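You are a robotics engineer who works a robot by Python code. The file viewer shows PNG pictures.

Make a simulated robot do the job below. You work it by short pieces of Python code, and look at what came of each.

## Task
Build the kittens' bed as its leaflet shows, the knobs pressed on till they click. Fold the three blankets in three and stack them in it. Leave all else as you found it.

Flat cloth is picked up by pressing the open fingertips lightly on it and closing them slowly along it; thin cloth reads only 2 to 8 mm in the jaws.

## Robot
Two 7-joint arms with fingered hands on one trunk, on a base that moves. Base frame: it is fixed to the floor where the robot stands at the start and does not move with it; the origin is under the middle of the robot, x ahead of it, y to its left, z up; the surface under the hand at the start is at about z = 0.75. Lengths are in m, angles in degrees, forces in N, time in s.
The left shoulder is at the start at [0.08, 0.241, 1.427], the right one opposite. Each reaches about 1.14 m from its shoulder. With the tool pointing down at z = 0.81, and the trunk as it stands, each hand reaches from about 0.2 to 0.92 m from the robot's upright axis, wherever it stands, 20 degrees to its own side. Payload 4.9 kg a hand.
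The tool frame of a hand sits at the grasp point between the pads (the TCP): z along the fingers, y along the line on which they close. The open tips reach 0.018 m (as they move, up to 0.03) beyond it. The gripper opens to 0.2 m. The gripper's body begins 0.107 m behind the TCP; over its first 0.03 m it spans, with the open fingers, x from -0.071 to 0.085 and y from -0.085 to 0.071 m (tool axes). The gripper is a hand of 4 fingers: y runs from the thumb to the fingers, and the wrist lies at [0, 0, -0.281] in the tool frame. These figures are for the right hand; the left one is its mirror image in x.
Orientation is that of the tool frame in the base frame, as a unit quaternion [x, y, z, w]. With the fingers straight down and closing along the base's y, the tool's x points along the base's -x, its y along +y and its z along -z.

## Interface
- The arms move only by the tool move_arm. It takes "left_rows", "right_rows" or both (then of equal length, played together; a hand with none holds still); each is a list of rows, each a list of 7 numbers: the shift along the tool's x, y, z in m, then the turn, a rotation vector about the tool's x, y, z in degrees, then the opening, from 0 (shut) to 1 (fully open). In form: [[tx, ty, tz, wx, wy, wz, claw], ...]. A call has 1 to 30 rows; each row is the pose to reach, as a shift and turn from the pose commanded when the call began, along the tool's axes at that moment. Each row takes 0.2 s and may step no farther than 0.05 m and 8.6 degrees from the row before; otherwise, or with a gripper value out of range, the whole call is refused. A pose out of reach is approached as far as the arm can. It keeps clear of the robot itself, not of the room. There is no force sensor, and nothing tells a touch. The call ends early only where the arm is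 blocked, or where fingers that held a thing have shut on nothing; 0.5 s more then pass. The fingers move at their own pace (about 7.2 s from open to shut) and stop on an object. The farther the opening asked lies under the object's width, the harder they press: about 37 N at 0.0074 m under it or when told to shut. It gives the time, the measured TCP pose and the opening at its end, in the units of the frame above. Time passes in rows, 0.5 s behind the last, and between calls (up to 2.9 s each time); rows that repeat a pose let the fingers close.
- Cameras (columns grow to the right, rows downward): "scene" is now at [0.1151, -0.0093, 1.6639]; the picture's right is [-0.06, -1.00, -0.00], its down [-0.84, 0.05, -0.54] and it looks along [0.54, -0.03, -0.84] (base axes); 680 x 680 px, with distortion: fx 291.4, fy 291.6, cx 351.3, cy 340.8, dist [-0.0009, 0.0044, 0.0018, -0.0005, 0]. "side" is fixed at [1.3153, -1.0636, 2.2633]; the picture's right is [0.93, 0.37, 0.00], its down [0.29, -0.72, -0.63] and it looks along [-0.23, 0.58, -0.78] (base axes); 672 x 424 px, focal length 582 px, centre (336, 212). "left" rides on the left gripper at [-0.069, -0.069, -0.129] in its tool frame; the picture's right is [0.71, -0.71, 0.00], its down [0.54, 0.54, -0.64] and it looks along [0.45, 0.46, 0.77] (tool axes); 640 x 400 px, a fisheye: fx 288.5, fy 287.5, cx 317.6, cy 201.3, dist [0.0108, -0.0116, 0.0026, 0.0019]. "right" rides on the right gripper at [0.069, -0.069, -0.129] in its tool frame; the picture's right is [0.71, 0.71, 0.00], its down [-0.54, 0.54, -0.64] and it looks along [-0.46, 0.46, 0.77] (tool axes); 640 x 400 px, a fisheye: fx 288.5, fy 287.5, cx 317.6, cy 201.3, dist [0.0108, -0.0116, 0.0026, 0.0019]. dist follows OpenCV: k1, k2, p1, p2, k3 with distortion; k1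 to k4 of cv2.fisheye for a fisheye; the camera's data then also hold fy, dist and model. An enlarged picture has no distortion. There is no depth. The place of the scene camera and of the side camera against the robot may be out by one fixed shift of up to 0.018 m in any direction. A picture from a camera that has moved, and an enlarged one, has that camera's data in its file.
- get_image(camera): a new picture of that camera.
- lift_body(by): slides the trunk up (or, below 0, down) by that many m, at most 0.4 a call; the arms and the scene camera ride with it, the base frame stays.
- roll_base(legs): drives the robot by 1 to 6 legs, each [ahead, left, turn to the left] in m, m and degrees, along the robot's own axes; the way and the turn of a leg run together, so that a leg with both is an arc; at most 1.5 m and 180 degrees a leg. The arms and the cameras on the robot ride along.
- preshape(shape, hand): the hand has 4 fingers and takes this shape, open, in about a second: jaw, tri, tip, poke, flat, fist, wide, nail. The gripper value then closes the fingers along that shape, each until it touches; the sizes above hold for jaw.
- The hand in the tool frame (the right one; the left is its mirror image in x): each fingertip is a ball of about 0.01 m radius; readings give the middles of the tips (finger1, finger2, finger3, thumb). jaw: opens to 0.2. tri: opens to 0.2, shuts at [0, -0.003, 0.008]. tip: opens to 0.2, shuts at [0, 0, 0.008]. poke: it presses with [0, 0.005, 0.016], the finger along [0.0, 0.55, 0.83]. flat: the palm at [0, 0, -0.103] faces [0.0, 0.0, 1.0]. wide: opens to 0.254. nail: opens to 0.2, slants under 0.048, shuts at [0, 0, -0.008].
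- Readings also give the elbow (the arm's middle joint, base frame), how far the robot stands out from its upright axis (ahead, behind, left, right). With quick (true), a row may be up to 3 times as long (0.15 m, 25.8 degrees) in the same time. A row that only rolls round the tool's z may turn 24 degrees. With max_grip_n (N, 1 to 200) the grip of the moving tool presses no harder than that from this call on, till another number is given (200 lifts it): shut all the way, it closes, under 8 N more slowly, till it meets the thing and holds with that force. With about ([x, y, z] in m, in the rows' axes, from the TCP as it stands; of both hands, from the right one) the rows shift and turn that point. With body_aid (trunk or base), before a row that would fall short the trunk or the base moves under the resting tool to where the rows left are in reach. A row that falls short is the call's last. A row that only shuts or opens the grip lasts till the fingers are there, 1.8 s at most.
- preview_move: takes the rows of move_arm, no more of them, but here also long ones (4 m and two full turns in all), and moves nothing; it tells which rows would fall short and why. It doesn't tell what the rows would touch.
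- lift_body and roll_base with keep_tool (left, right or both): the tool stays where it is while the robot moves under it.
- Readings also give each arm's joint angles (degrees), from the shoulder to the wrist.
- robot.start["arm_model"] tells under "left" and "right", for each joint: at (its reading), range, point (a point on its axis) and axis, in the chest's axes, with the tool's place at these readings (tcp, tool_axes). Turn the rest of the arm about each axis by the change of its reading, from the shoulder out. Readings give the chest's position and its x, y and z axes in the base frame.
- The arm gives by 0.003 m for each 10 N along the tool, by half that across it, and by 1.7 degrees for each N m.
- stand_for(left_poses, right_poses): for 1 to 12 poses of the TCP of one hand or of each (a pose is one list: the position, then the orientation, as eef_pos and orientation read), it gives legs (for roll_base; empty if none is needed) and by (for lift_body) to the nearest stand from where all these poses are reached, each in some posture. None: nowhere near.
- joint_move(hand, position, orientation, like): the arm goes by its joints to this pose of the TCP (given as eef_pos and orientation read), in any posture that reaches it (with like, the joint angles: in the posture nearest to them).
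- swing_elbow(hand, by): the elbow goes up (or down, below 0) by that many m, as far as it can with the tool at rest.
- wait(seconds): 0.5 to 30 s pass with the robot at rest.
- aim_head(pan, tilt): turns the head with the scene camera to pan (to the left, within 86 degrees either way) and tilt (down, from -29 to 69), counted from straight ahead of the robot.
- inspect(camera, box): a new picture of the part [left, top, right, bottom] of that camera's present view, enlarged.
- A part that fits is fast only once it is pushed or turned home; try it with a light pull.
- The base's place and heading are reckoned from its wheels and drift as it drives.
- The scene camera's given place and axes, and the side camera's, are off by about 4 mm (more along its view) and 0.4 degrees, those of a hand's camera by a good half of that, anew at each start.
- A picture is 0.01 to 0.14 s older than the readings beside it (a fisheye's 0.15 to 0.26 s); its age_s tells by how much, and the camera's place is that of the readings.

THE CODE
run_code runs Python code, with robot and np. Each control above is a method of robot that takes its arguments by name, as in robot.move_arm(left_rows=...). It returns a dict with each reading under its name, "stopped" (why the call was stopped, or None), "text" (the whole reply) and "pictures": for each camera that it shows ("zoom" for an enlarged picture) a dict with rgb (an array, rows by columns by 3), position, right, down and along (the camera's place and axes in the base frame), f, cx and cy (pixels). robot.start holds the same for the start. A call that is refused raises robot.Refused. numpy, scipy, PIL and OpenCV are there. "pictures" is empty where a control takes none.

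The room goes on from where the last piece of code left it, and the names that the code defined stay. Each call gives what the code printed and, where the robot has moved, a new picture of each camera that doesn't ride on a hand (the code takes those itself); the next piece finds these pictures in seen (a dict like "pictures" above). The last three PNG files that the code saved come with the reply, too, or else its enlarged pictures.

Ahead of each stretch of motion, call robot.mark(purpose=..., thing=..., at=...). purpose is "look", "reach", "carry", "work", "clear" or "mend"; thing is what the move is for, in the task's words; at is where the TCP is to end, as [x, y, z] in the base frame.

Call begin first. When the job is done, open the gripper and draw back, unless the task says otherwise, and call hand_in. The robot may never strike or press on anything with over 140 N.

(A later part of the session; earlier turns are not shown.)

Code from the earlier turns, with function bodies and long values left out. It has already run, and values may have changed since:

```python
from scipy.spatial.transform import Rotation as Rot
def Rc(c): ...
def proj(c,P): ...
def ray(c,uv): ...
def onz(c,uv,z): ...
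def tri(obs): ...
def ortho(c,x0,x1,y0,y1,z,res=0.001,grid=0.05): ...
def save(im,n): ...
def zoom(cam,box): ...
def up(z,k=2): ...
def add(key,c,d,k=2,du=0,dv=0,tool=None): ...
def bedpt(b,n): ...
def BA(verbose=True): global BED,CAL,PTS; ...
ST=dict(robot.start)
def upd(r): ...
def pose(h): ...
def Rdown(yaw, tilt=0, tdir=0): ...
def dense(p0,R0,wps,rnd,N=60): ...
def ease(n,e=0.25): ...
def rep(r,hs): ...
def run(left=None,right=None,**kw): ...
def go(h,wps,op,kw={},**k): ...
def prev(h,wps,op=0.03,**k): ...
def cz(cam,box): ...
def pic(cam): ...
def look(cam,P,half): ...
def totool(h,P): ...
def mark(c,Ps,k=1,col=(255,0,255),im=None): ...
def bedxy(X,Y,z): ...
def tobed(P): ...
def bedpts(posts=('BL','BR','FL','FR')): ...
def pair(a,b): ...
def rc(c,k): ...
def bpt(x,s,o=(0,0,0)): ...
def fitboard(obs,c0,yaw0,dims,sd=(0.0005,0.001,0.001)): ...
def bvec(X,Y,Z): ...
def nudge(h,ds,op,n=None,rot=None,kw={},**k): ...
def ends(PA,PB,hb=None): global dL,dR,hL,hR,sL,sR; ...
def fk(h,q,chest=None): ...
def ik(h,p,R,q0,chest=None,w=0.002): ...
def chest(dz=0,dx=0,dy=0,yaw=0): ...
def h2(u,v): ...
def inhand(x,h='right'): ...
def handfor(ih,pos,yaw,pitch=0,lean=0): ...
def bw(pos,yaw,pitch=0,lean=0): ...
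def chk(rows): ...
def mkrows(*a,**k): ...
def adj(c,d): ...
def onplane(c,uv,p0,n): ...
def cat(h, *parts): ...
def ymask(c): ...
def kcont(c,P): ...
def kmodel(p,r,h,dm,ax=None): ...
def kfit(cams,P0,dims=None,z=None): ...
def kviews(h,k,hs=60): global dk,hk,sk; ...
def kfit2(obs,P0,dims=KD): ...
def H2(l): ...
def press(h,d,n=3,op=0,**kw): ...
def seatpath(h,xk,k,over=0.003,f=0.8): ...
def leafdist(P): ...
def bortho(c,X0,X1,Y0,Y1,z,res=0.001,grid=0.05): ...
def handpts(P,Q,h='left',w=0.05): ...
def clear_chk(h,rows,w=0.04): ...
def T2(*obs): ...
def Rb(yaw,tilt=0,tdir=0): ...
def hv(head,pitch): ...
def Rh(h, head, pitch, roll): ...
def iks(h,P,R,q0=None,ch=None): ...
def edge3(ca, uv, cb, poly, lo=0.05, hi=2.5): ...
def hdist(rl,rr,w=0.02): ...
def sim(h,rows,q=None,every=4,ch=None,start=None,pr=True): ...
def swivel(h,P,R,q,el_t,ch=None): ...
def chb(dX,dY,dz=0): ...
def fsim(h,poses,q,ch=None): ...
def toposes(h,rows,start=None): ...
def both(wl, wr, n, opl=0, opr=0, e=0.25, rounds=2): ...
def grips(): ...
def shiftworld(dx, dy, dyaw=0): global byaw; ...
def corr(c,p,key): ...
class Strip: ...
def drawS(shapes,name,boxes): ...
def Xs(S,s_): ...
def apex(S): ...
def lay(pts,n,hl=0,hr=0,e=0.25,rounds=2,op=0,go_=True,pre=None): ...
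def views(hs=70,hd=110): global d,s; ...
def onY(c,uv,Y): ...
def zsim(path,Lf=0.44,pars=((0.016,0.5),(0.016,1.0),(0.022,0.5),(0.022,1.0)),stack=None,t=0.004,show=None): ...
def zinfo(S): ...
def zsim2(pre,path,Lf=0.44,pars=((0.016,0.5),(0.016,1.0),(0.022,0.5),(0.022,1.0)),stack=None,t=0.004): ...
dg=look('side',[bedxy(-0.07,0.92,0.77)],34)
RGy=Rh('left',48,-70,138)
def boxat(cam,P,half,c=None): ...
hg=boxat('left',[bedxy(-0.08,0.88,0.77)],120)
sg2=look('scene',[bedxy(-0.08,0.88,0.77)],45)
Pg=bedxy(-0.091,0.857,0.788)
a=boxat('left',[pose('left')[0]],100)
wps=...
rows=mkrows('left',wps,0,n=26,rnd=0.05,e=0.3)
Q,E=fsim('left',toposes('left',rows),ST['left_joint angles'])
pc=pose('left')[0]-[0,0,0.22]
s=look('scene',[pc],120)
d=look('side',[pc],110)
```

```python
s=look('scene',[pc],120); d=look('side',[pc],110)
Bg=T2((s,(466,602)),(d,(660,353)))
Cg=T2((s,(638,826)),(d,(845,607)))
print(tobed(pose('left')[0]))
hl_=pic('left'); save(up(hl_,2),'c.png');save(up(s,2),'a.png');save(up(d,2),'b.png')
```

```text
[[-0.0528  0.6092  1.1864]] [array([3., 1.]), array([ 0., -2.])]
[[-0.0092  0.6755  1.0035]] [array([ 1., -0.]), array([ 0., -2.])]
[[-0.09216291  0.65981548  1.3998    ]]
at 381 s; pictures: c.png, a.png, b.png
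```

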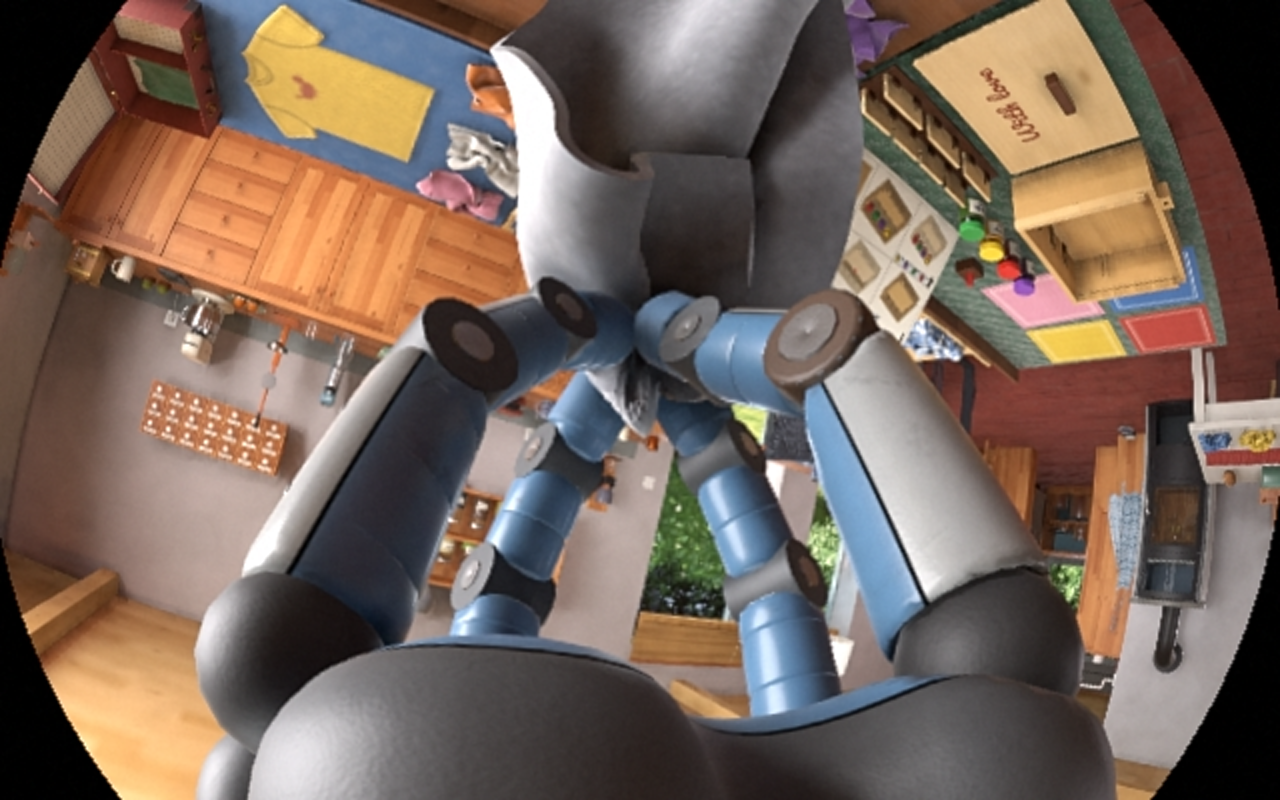

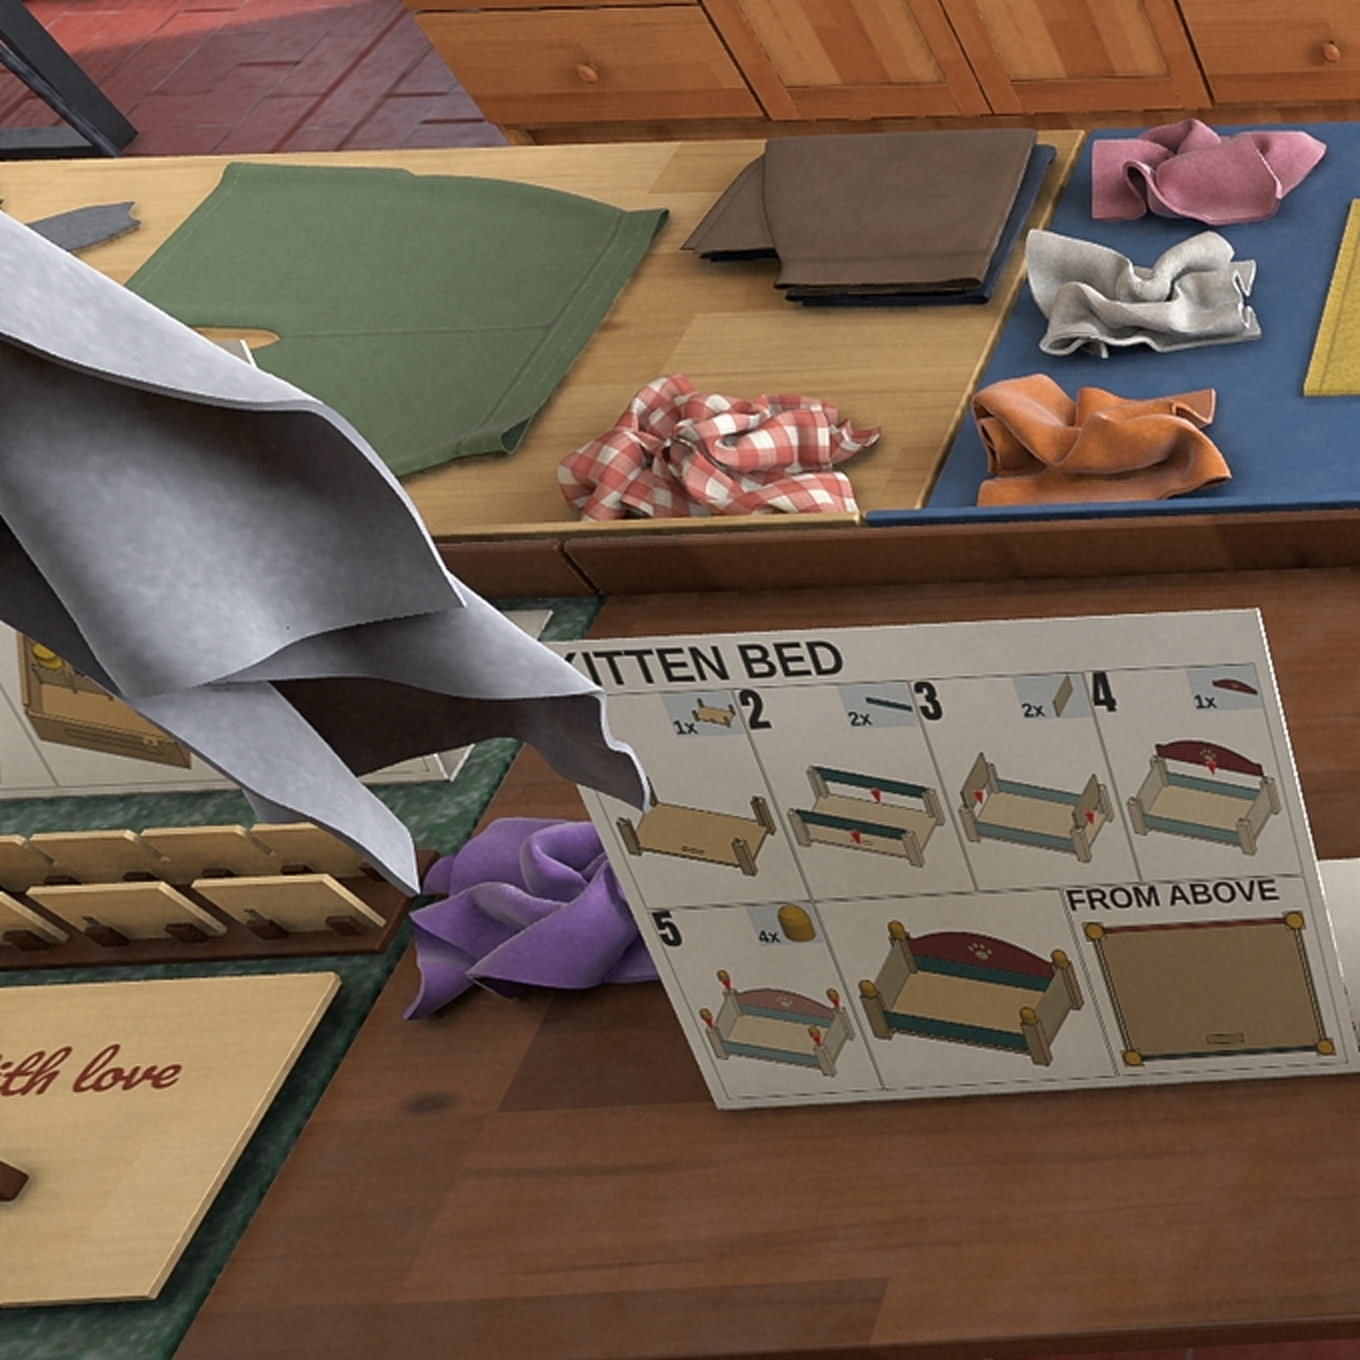

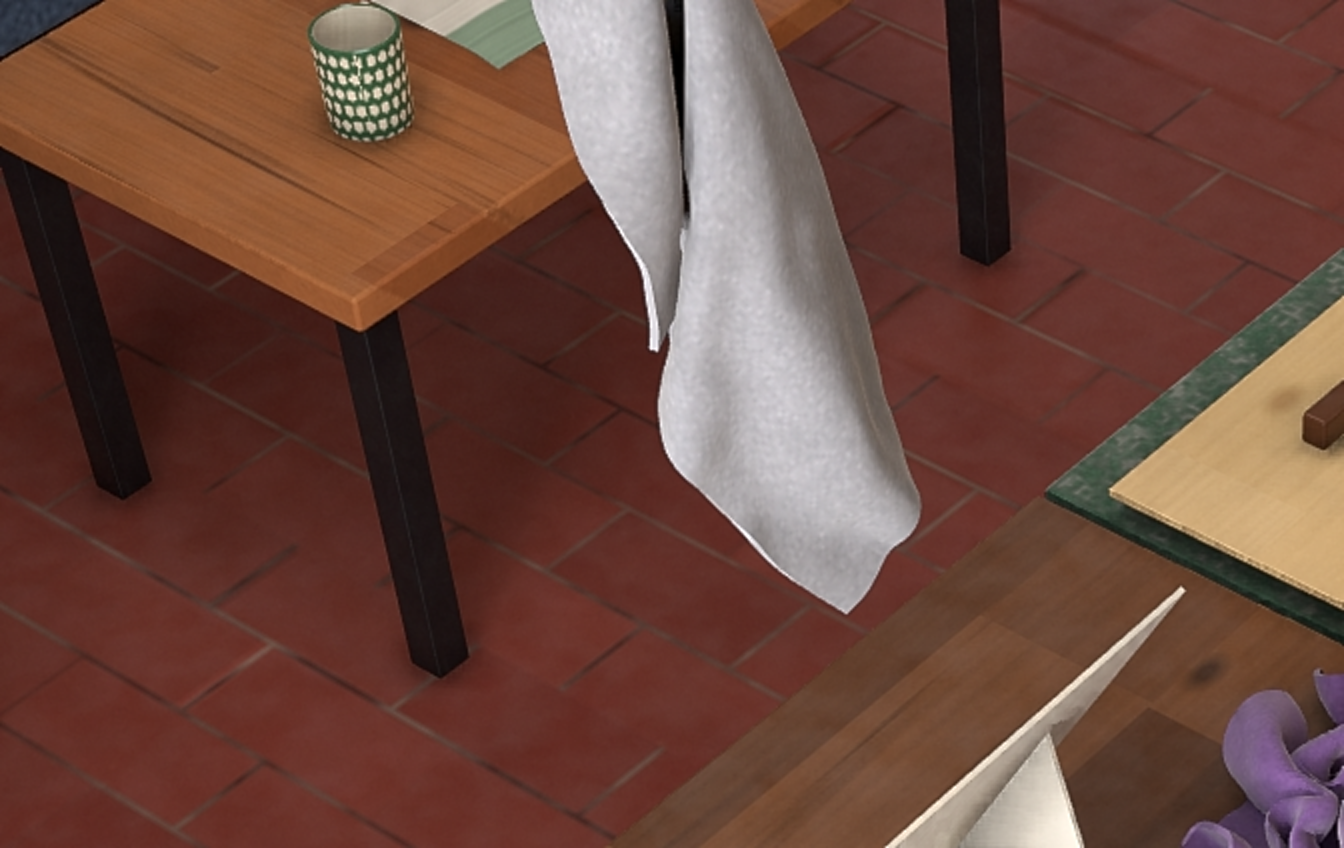

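```python
Bg=T2((s,(462,604)),(d,(655,350)))
# long edge point (crease on flap) : assume about same height
for zz in (1.19,1.18,1.17,1.16):
    q=tobed(onz(s,h2(280,650),zz))[0]; b=tobed(Bg)[0]; print(zz,q.round(3),np.degrees(np.arctan2(*(q-b)[[1,0]])).round(),np.linalg.norm(q-b).round(3))
p,R=pose('left')
RL=Rh('left',-58,-45,160);PL=bedxy(0.0,0.11,1.50)
off=Rot.from_euler('z',-73,degrees=True).apply(Bg-p);Bn=PL+off;print(tobed(Bn))
RR=Rh('right',50,5,-90);PR=Bn+[0,0,0.01]-RR.apply([0,0,0.13])
wl=[(bedxy(-0.03,0.38,1.47),Rh('left',-22,-47,160)),(PL,RL)]
wr=[(bedxy(-0.05,-0.13,1.13),Rh('right',25,-42,-135)),(PR,RR)]
rl,rr=both(wl,wr,26,0,lambda s_:0.028+0.022*s_,e=0.3)
```

```text
[[-0.0555  0.6088  1.1874]] [array([3., 1.]), array([ 0., -3.])]
1.19 [-0.083  0.671  1.19 ] 114.0 0.068
1.18 [-0.071  0.685  1.18 ] 101.0 0.078
1.17 [-0.058  0.699  1.17 ] 92.0 0.092
1.16 [-0.046  0.713  1.16 ] 85.0 0.108
[[-0.03811395  0.06003854  1.2876    ]]
step 0.034 4.3
step 0.021 6.5
hands gap 0.225 tcp dist 0.288 0.895 0.288
left err 0.0 [ 69.  96. -63. 107.  93. -72. -11.] [ 46.  96. -62.  95. 103. -72. -30.]
right err 0.0 [ 64.  64. -94. 127.  39. -56.  45.] [ 77.  45. -98. 131.  52. -18.  43.]
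at 381 s; pictures: none, as the robot has not moved
```

```python
edge3(s,(280,650),d,[(655,350),(672,320),(684,260),(684,230)])
RL=Rh('left',-50,-45,160);PL=bedxy(0.0,0.11,1.50)
off=Rot.from_euler('z',-65,degrees=True).apply(Bg-p);Bn=PL+off;print(tobed(Bn))
RR=Rh('right',48,3,-90);PR=Bn+[0,0,0.012]-RR.apply([0,0,0.11])
wl=[(bedxy(-0.03,0.38,1.47),Rh('left',-18,-47,160)),(PL,RL)]
wr=[(bedxy(-0.05,-0.13,1.13),Rh('right',25,-42,-135)),(PR,RR)]
rl,rr=both(wl,wr,26,0,lambda s_:0.028+0.022*s_,e=0.2)
robot.mark(purpose='carry',thing='gray blanket',at=[float(x) for x in PL])
r=run(left=rl,right=rr)
s=look('scene',[Bn],70); d=look('side',[Bn],80); hr=boxat('right',[Bn],130); save(up(s,2),'a.png');save(up(d,2),'b.png');save(up(hr,2),'c.png')
```

```text
[-0.087  0.665  1.194] 0.3
[[-0.03078973  0.05522033  1.2876    ]]
step 0.029 3.3
step 0.019 5.6
hands gap 0.204 tcp dist 0.268 0.895 0.268
left err 0.0 [ 70.  97. -64. 109.  90. -72.  -4.] [ 47.  98. -63.  99.  98. -70. -19.]
right err 0.0 [ 63.  65. -94. 127.  38. -57.  46.] [ 72.  42. -92. 131.  45. -25.  49.]
t 386.8 stopped None
left [ 0.4496 -0.3015  1.4984] yaw 171.04 z [ 0.296 -0.642 -0.707] w 0.0053 J [48.5, 97.0, -63.2, 100.7, 97.7, -69.8, -18.9] el [0.206, 0.221, 1.519]
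right [ 0.3133 -0.4077  1.2938] yaw -150.38 z [0.842 0.538 0.052] w 0.0482 J [72.1, 40.7, -92.5, 131.6, 44.4, -25.7, 48.1] el [-0.255, -0.743, 1.106]
at 388 s; pictures: scene, side, a.png, b.png, c.png
```

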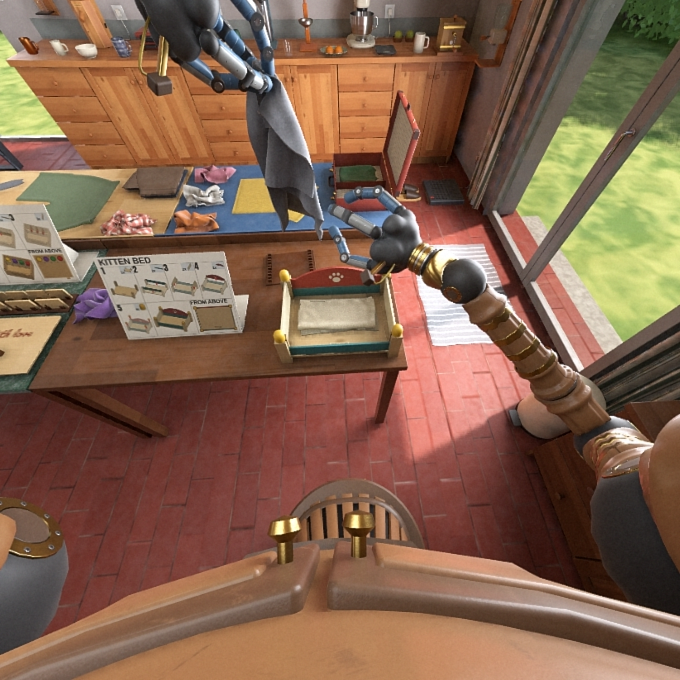

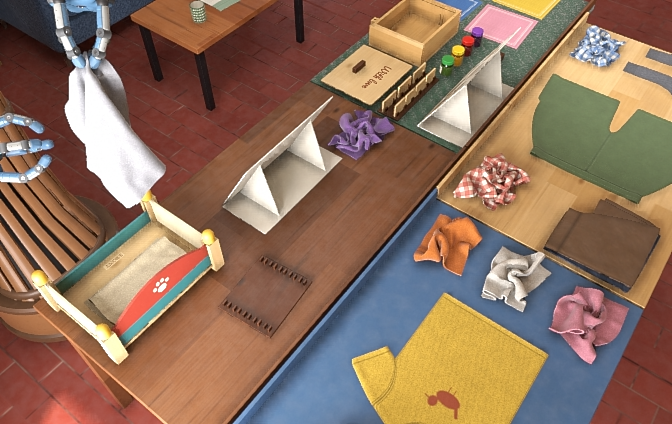

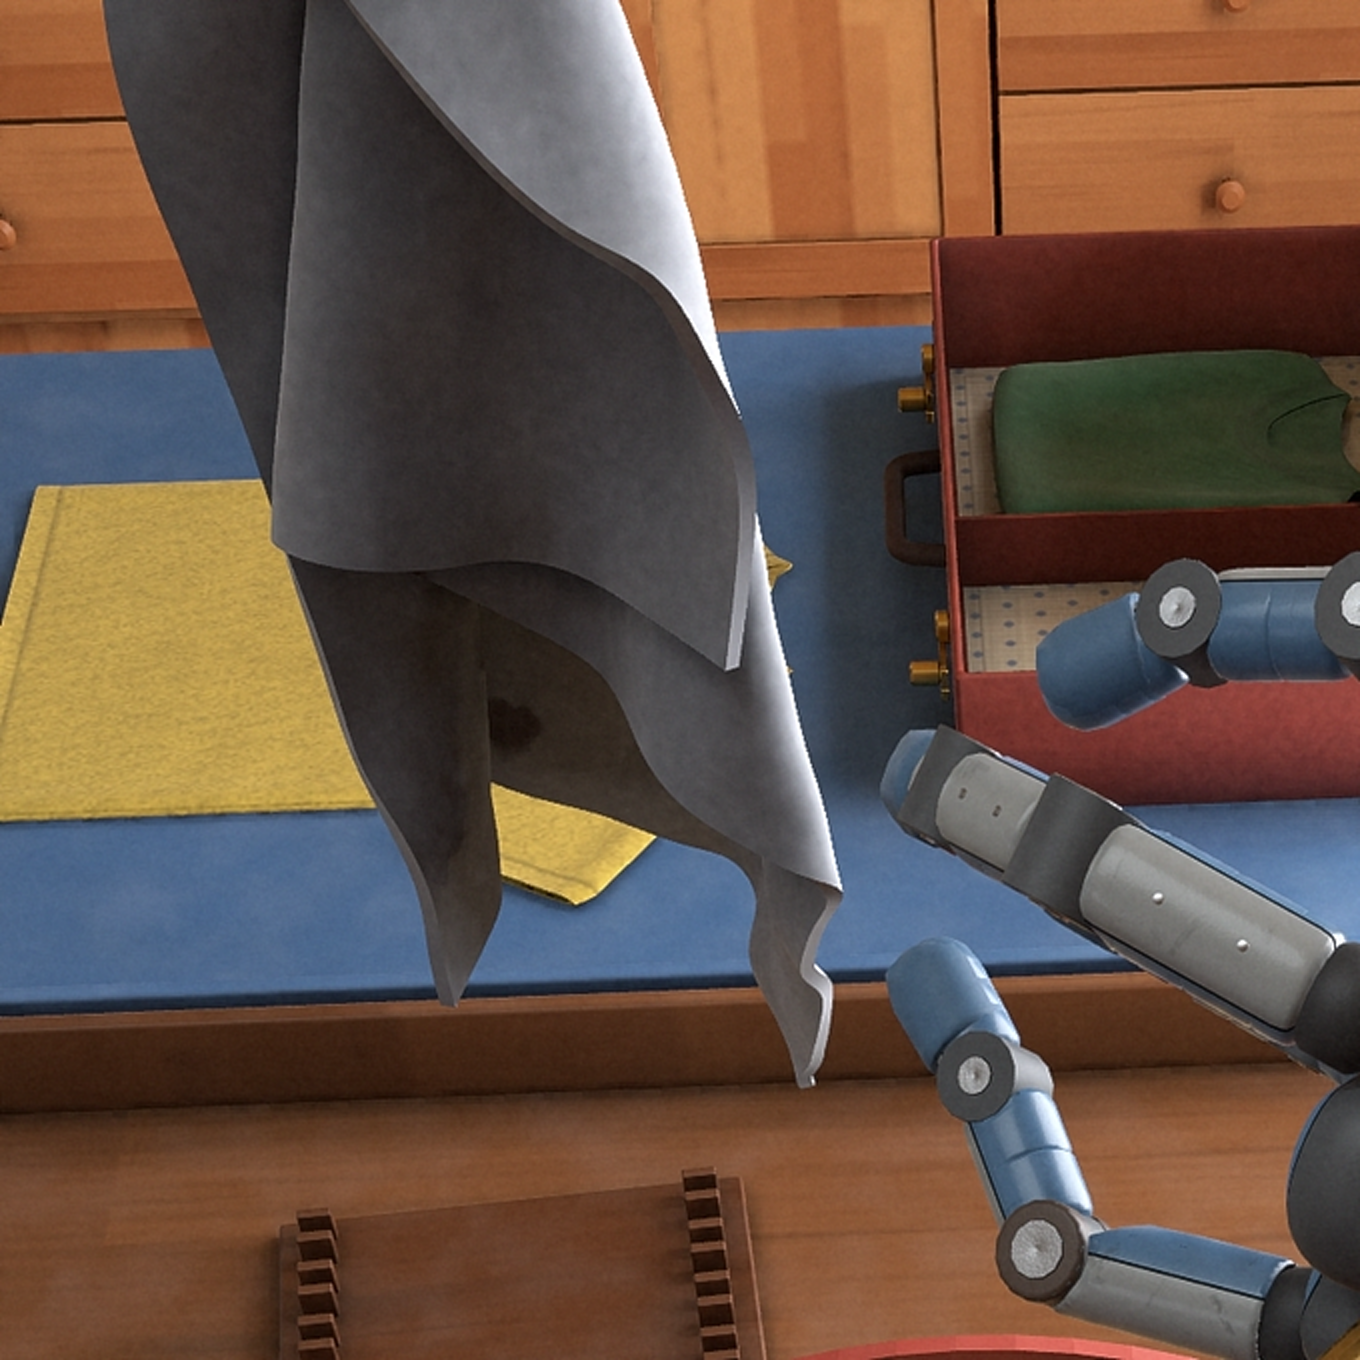

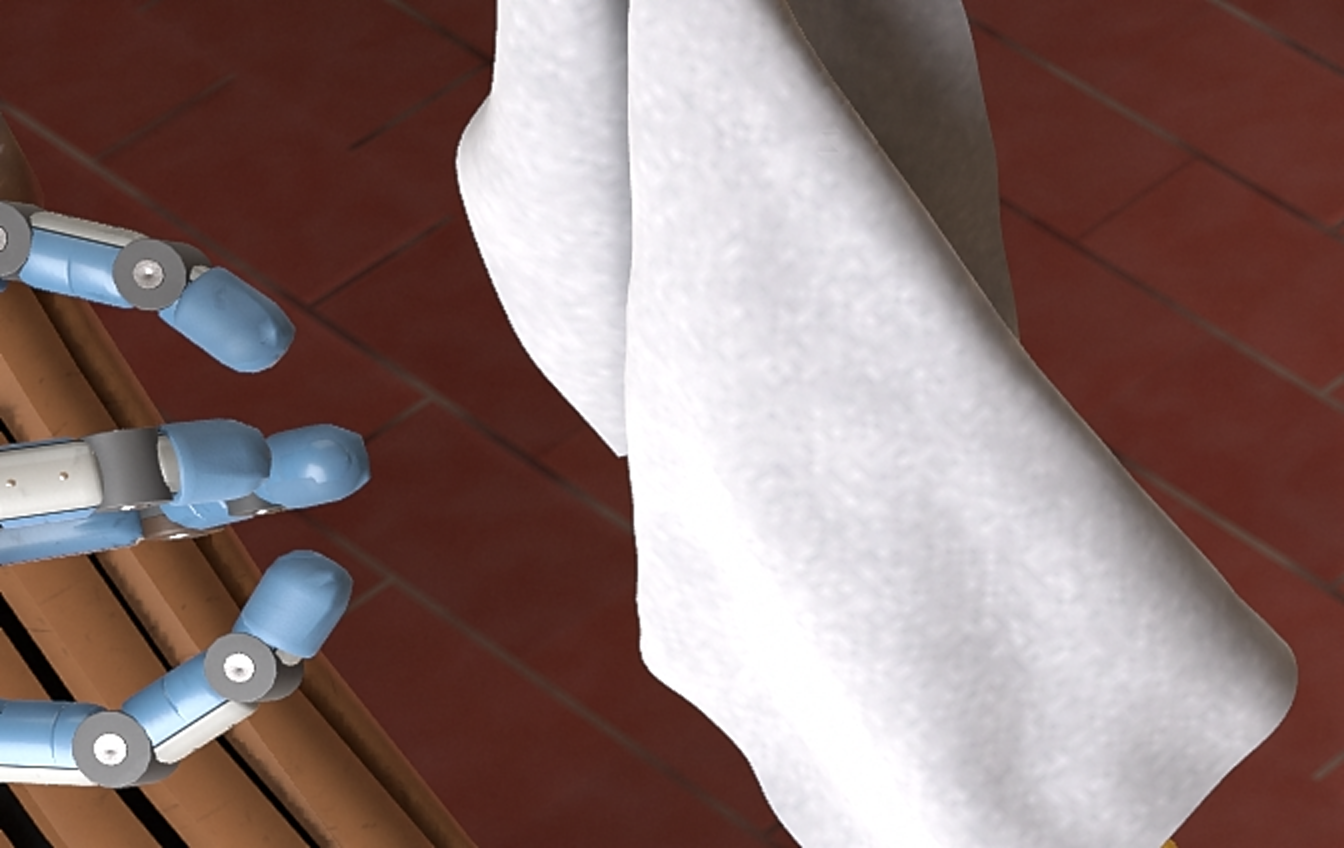

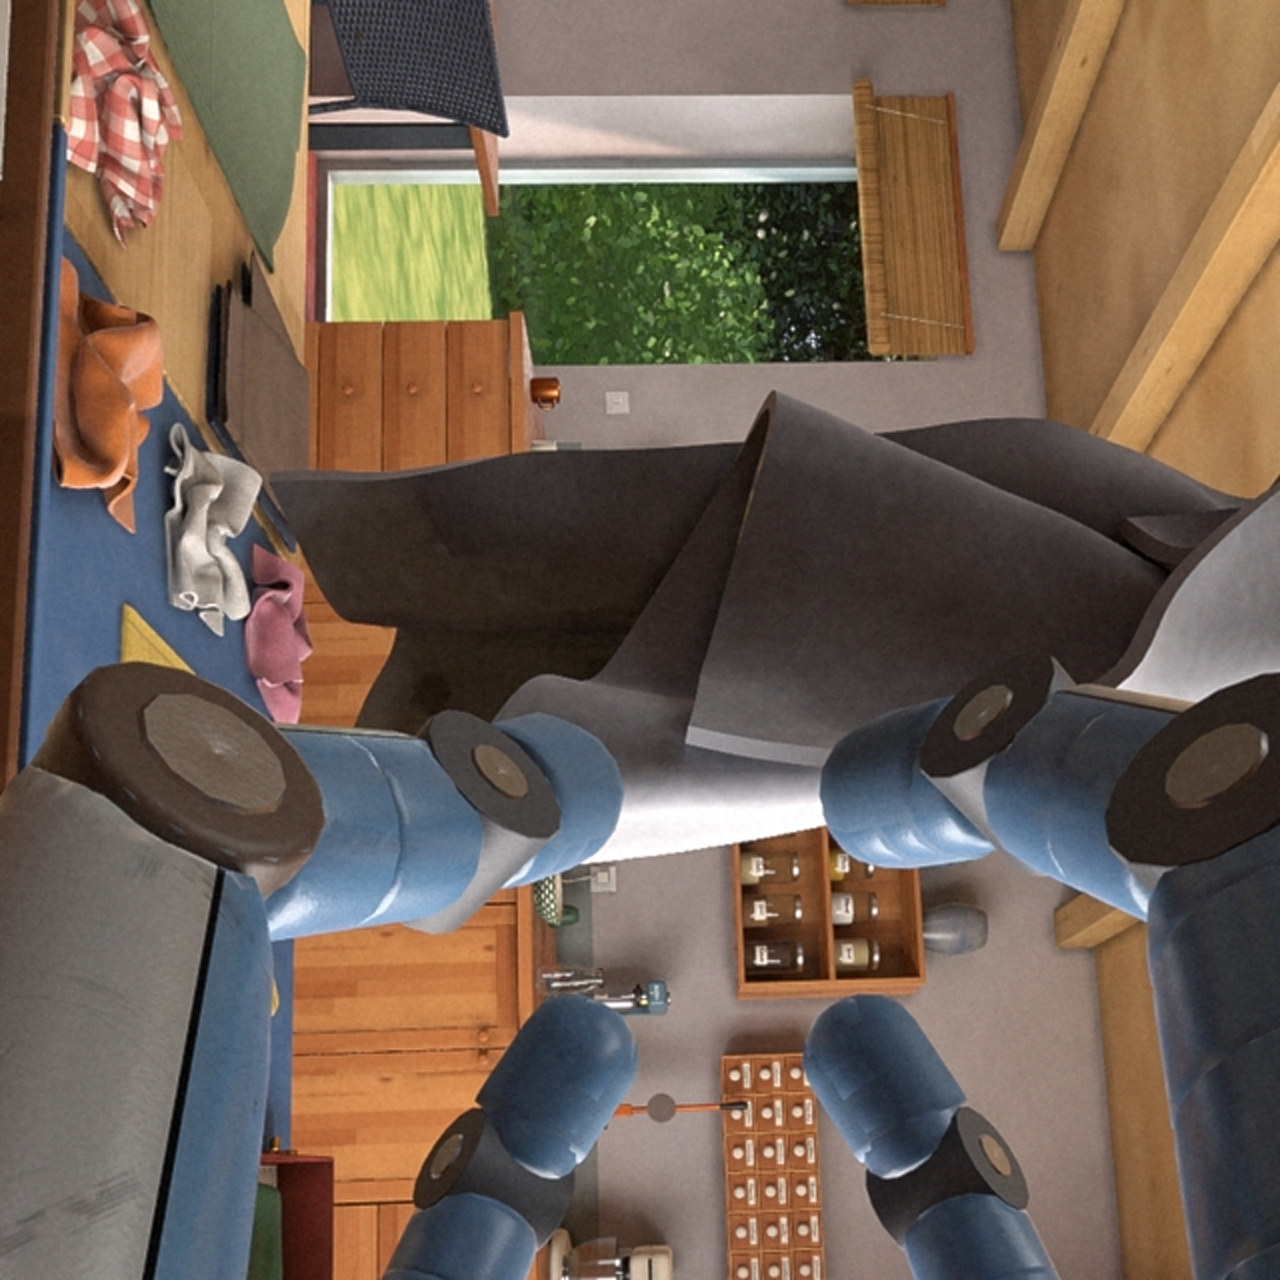

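```python
s=look('scene',[Bn],70); d=look('side',[Bn],80); hr=boxat('right',[Bn],130); save(up(s,2),'a.png');save(up(d,2),'b.png')
z_=cz('scene',[286,195,310,219]);save(up(z_,1),'c.png')
Bg=T2((s,(731,669)),(d,(620,456)),(hr,(688,738)))
E1=T2((s,(275,545)),(hr,(773,395)))
E2=T2((s,(650,280)),(d,(458,160)))
F=T2((s,(841,889)),(d,(645,660)))
F2=edge3(d,(628,400),s,[(750,490),(757,515),(790,680),(820,800),(841,889)])
F3=edge3(d,(630,200),s,[(700,300),(750,490),(757,515),(790,680),(820,800),(841,889)])
E3=edge3(s,(600,585),hr,[(688,738),(715,640),(740,520),(773,395)])
E4=edge3(s,(745,480),d,[(620,456),(530,355),(490,270),(458,160)])
```

```text
[[-0.0317  0.0407  1.2901]] [array([5., 1.]), array([  4., -10.]), array([-6.,  6.])]
[[-0.017   0.1416  1.3158]] [array([ 3., -5.]), array([-3., -6.])]
[[-0.0528  0.0442  1.3841]] [array([15.,  6.]), array([ 8., -9.])]
[[-0.0257  0.0193  1.2268]] [array([7., 2.]), array([ 5., -5.])]
[-0.011  0.039  1.322] 19.4
[-0.017  0.065  1.371] 123.7
[-0.008  0.072  1.298] 0.4
[-0.045  0.033  1.341] 0.2
at 389 s; pictures: a.png, b.png, c.png
```

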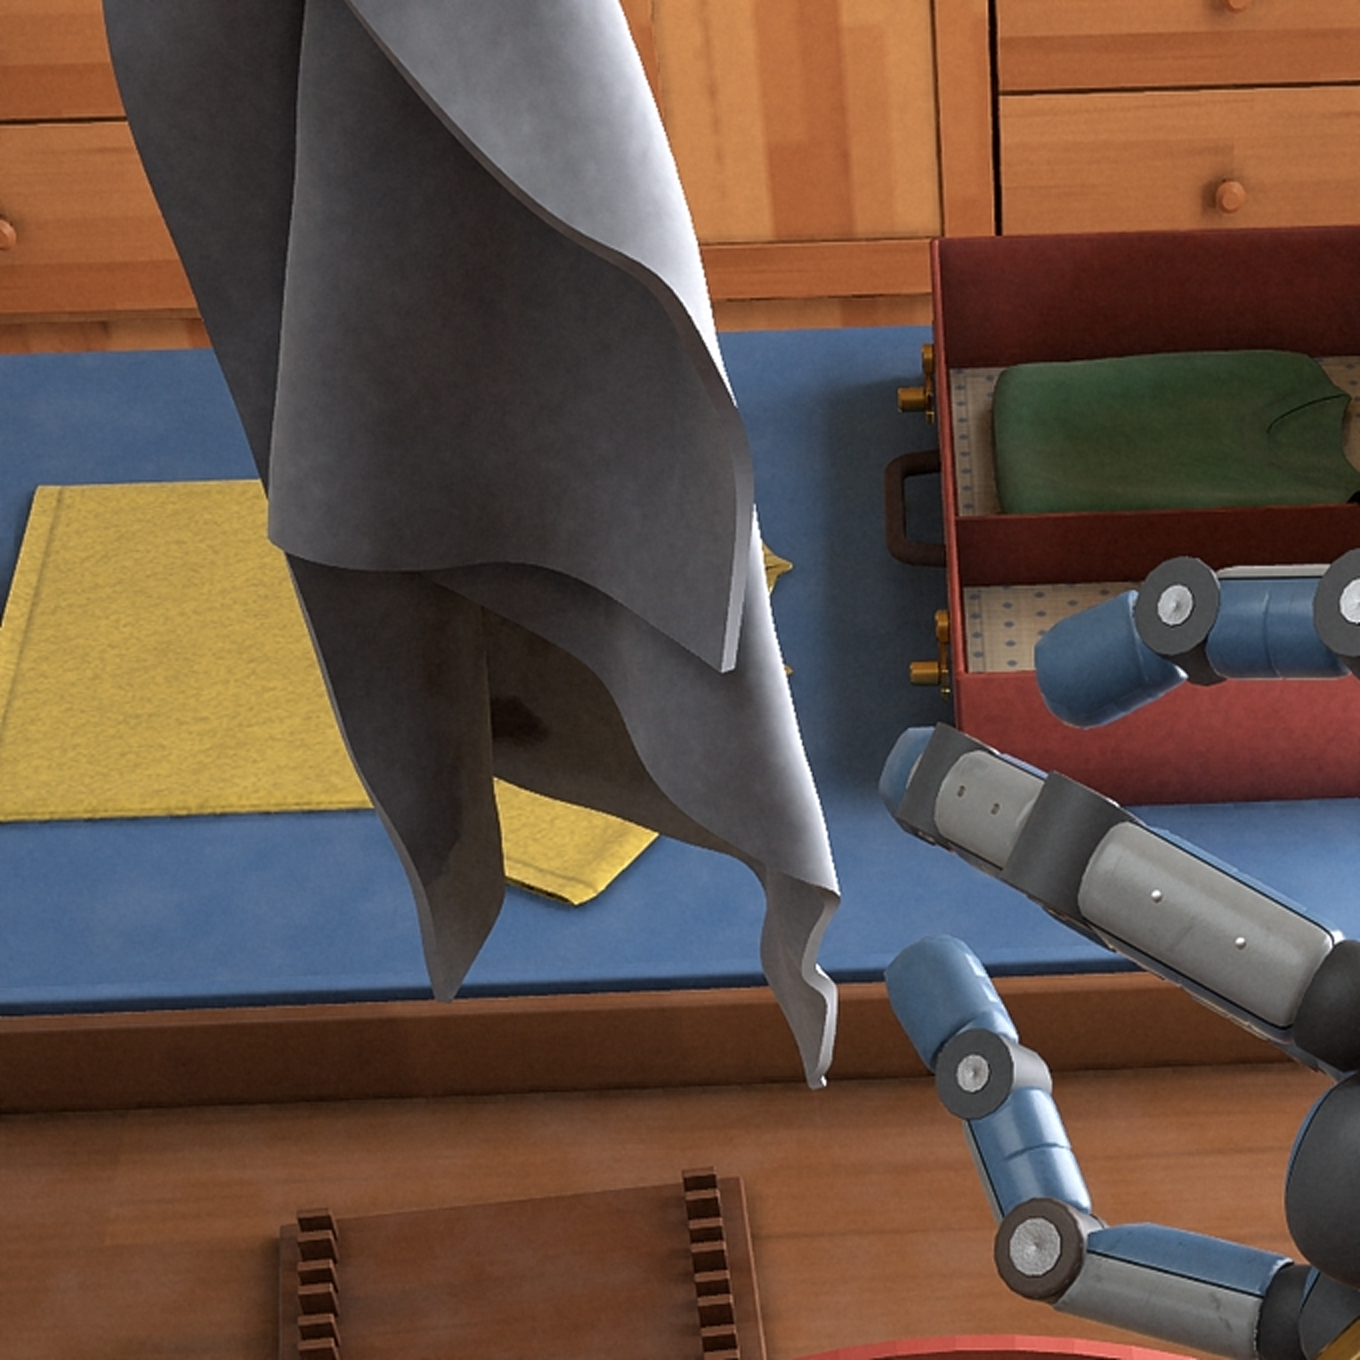

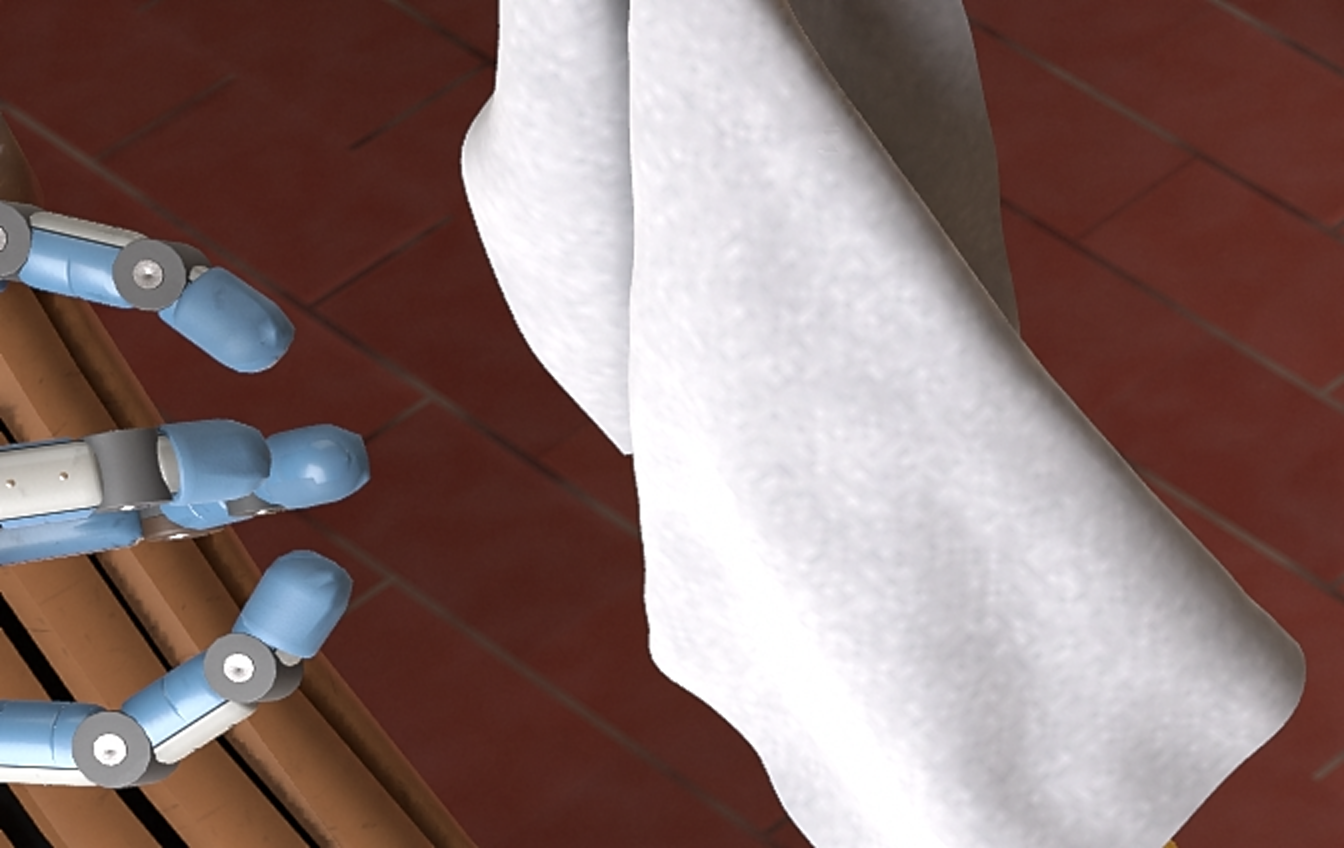

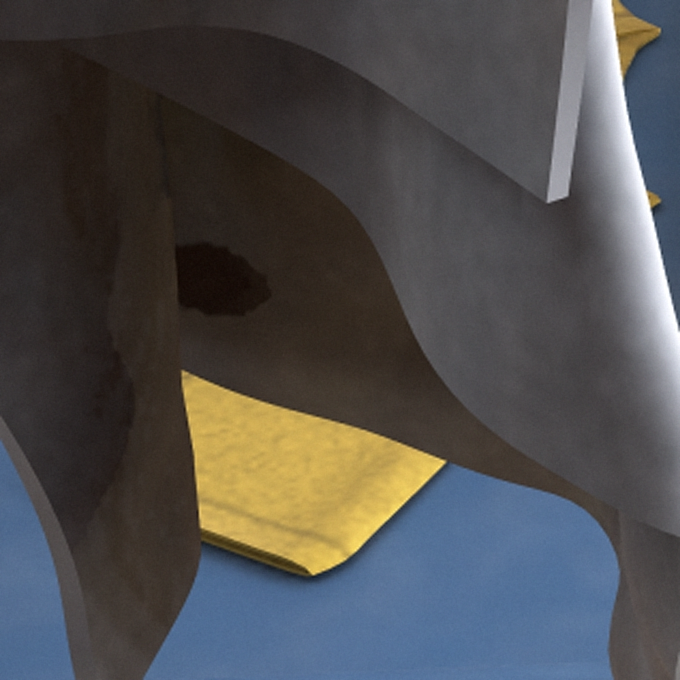

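```python
Bg=T2((s,(727,671)),(d,(626,455)),(hr,(688,738)))
u=E3-Bg;u/=np.linalg.norm(u);v=E4-Bg;v/=np.linalg.norm(v);print(u@v)
RR=Rh('right',52,12,-95);a_=RR.apply([0,0,1]);rt=hv(52-90,0)
TG=Bg+0.021*u+0.021*v-0.008*a_-0.004*rt;print(tobed(TG))
rows=mkrows('right',[(TG-0.055*a_,RR),(TG,RR)],lambda s_:0.05-0.021*min(1,s_*2.2),n=12,rnd=0.015,e=0.3);chk(rows)
robot.mark(purpose='reach',thing='corner of the gray blanket',at=[float(x) for x in TG])
r=run(right=rows)
s=look('scene',[Bg],45); d=look('side',[Bg],50); hr=boxat('right',[pose('right')[0]],100); save(up(s,2),'a.png');save(up(d,2),'b.png');save(up(hr,2),'c.png')
```

```text
[[-0.0309  0.0416  1.2898]] [array([ 5., -2.]), array([ 2., -9.]), array([-8.,  4.])]
-0.09391044105920715
[[-0.03189007  0.05087021  1.31226481]]
step 0.013 2.4
t 391.8 stopped None
right [ 0.404  -0.3484  1.3135] yaw -157.31 z [0.779 0.589 0.216] w 0.0291 J [52.0, 44.0, -84.4, 115.6, 45.8, -9.2, 42.1] el [-0.151, -0.728, 1.128]
at 392 s; pictures: scene, side, a.png, b.png, c.png
```

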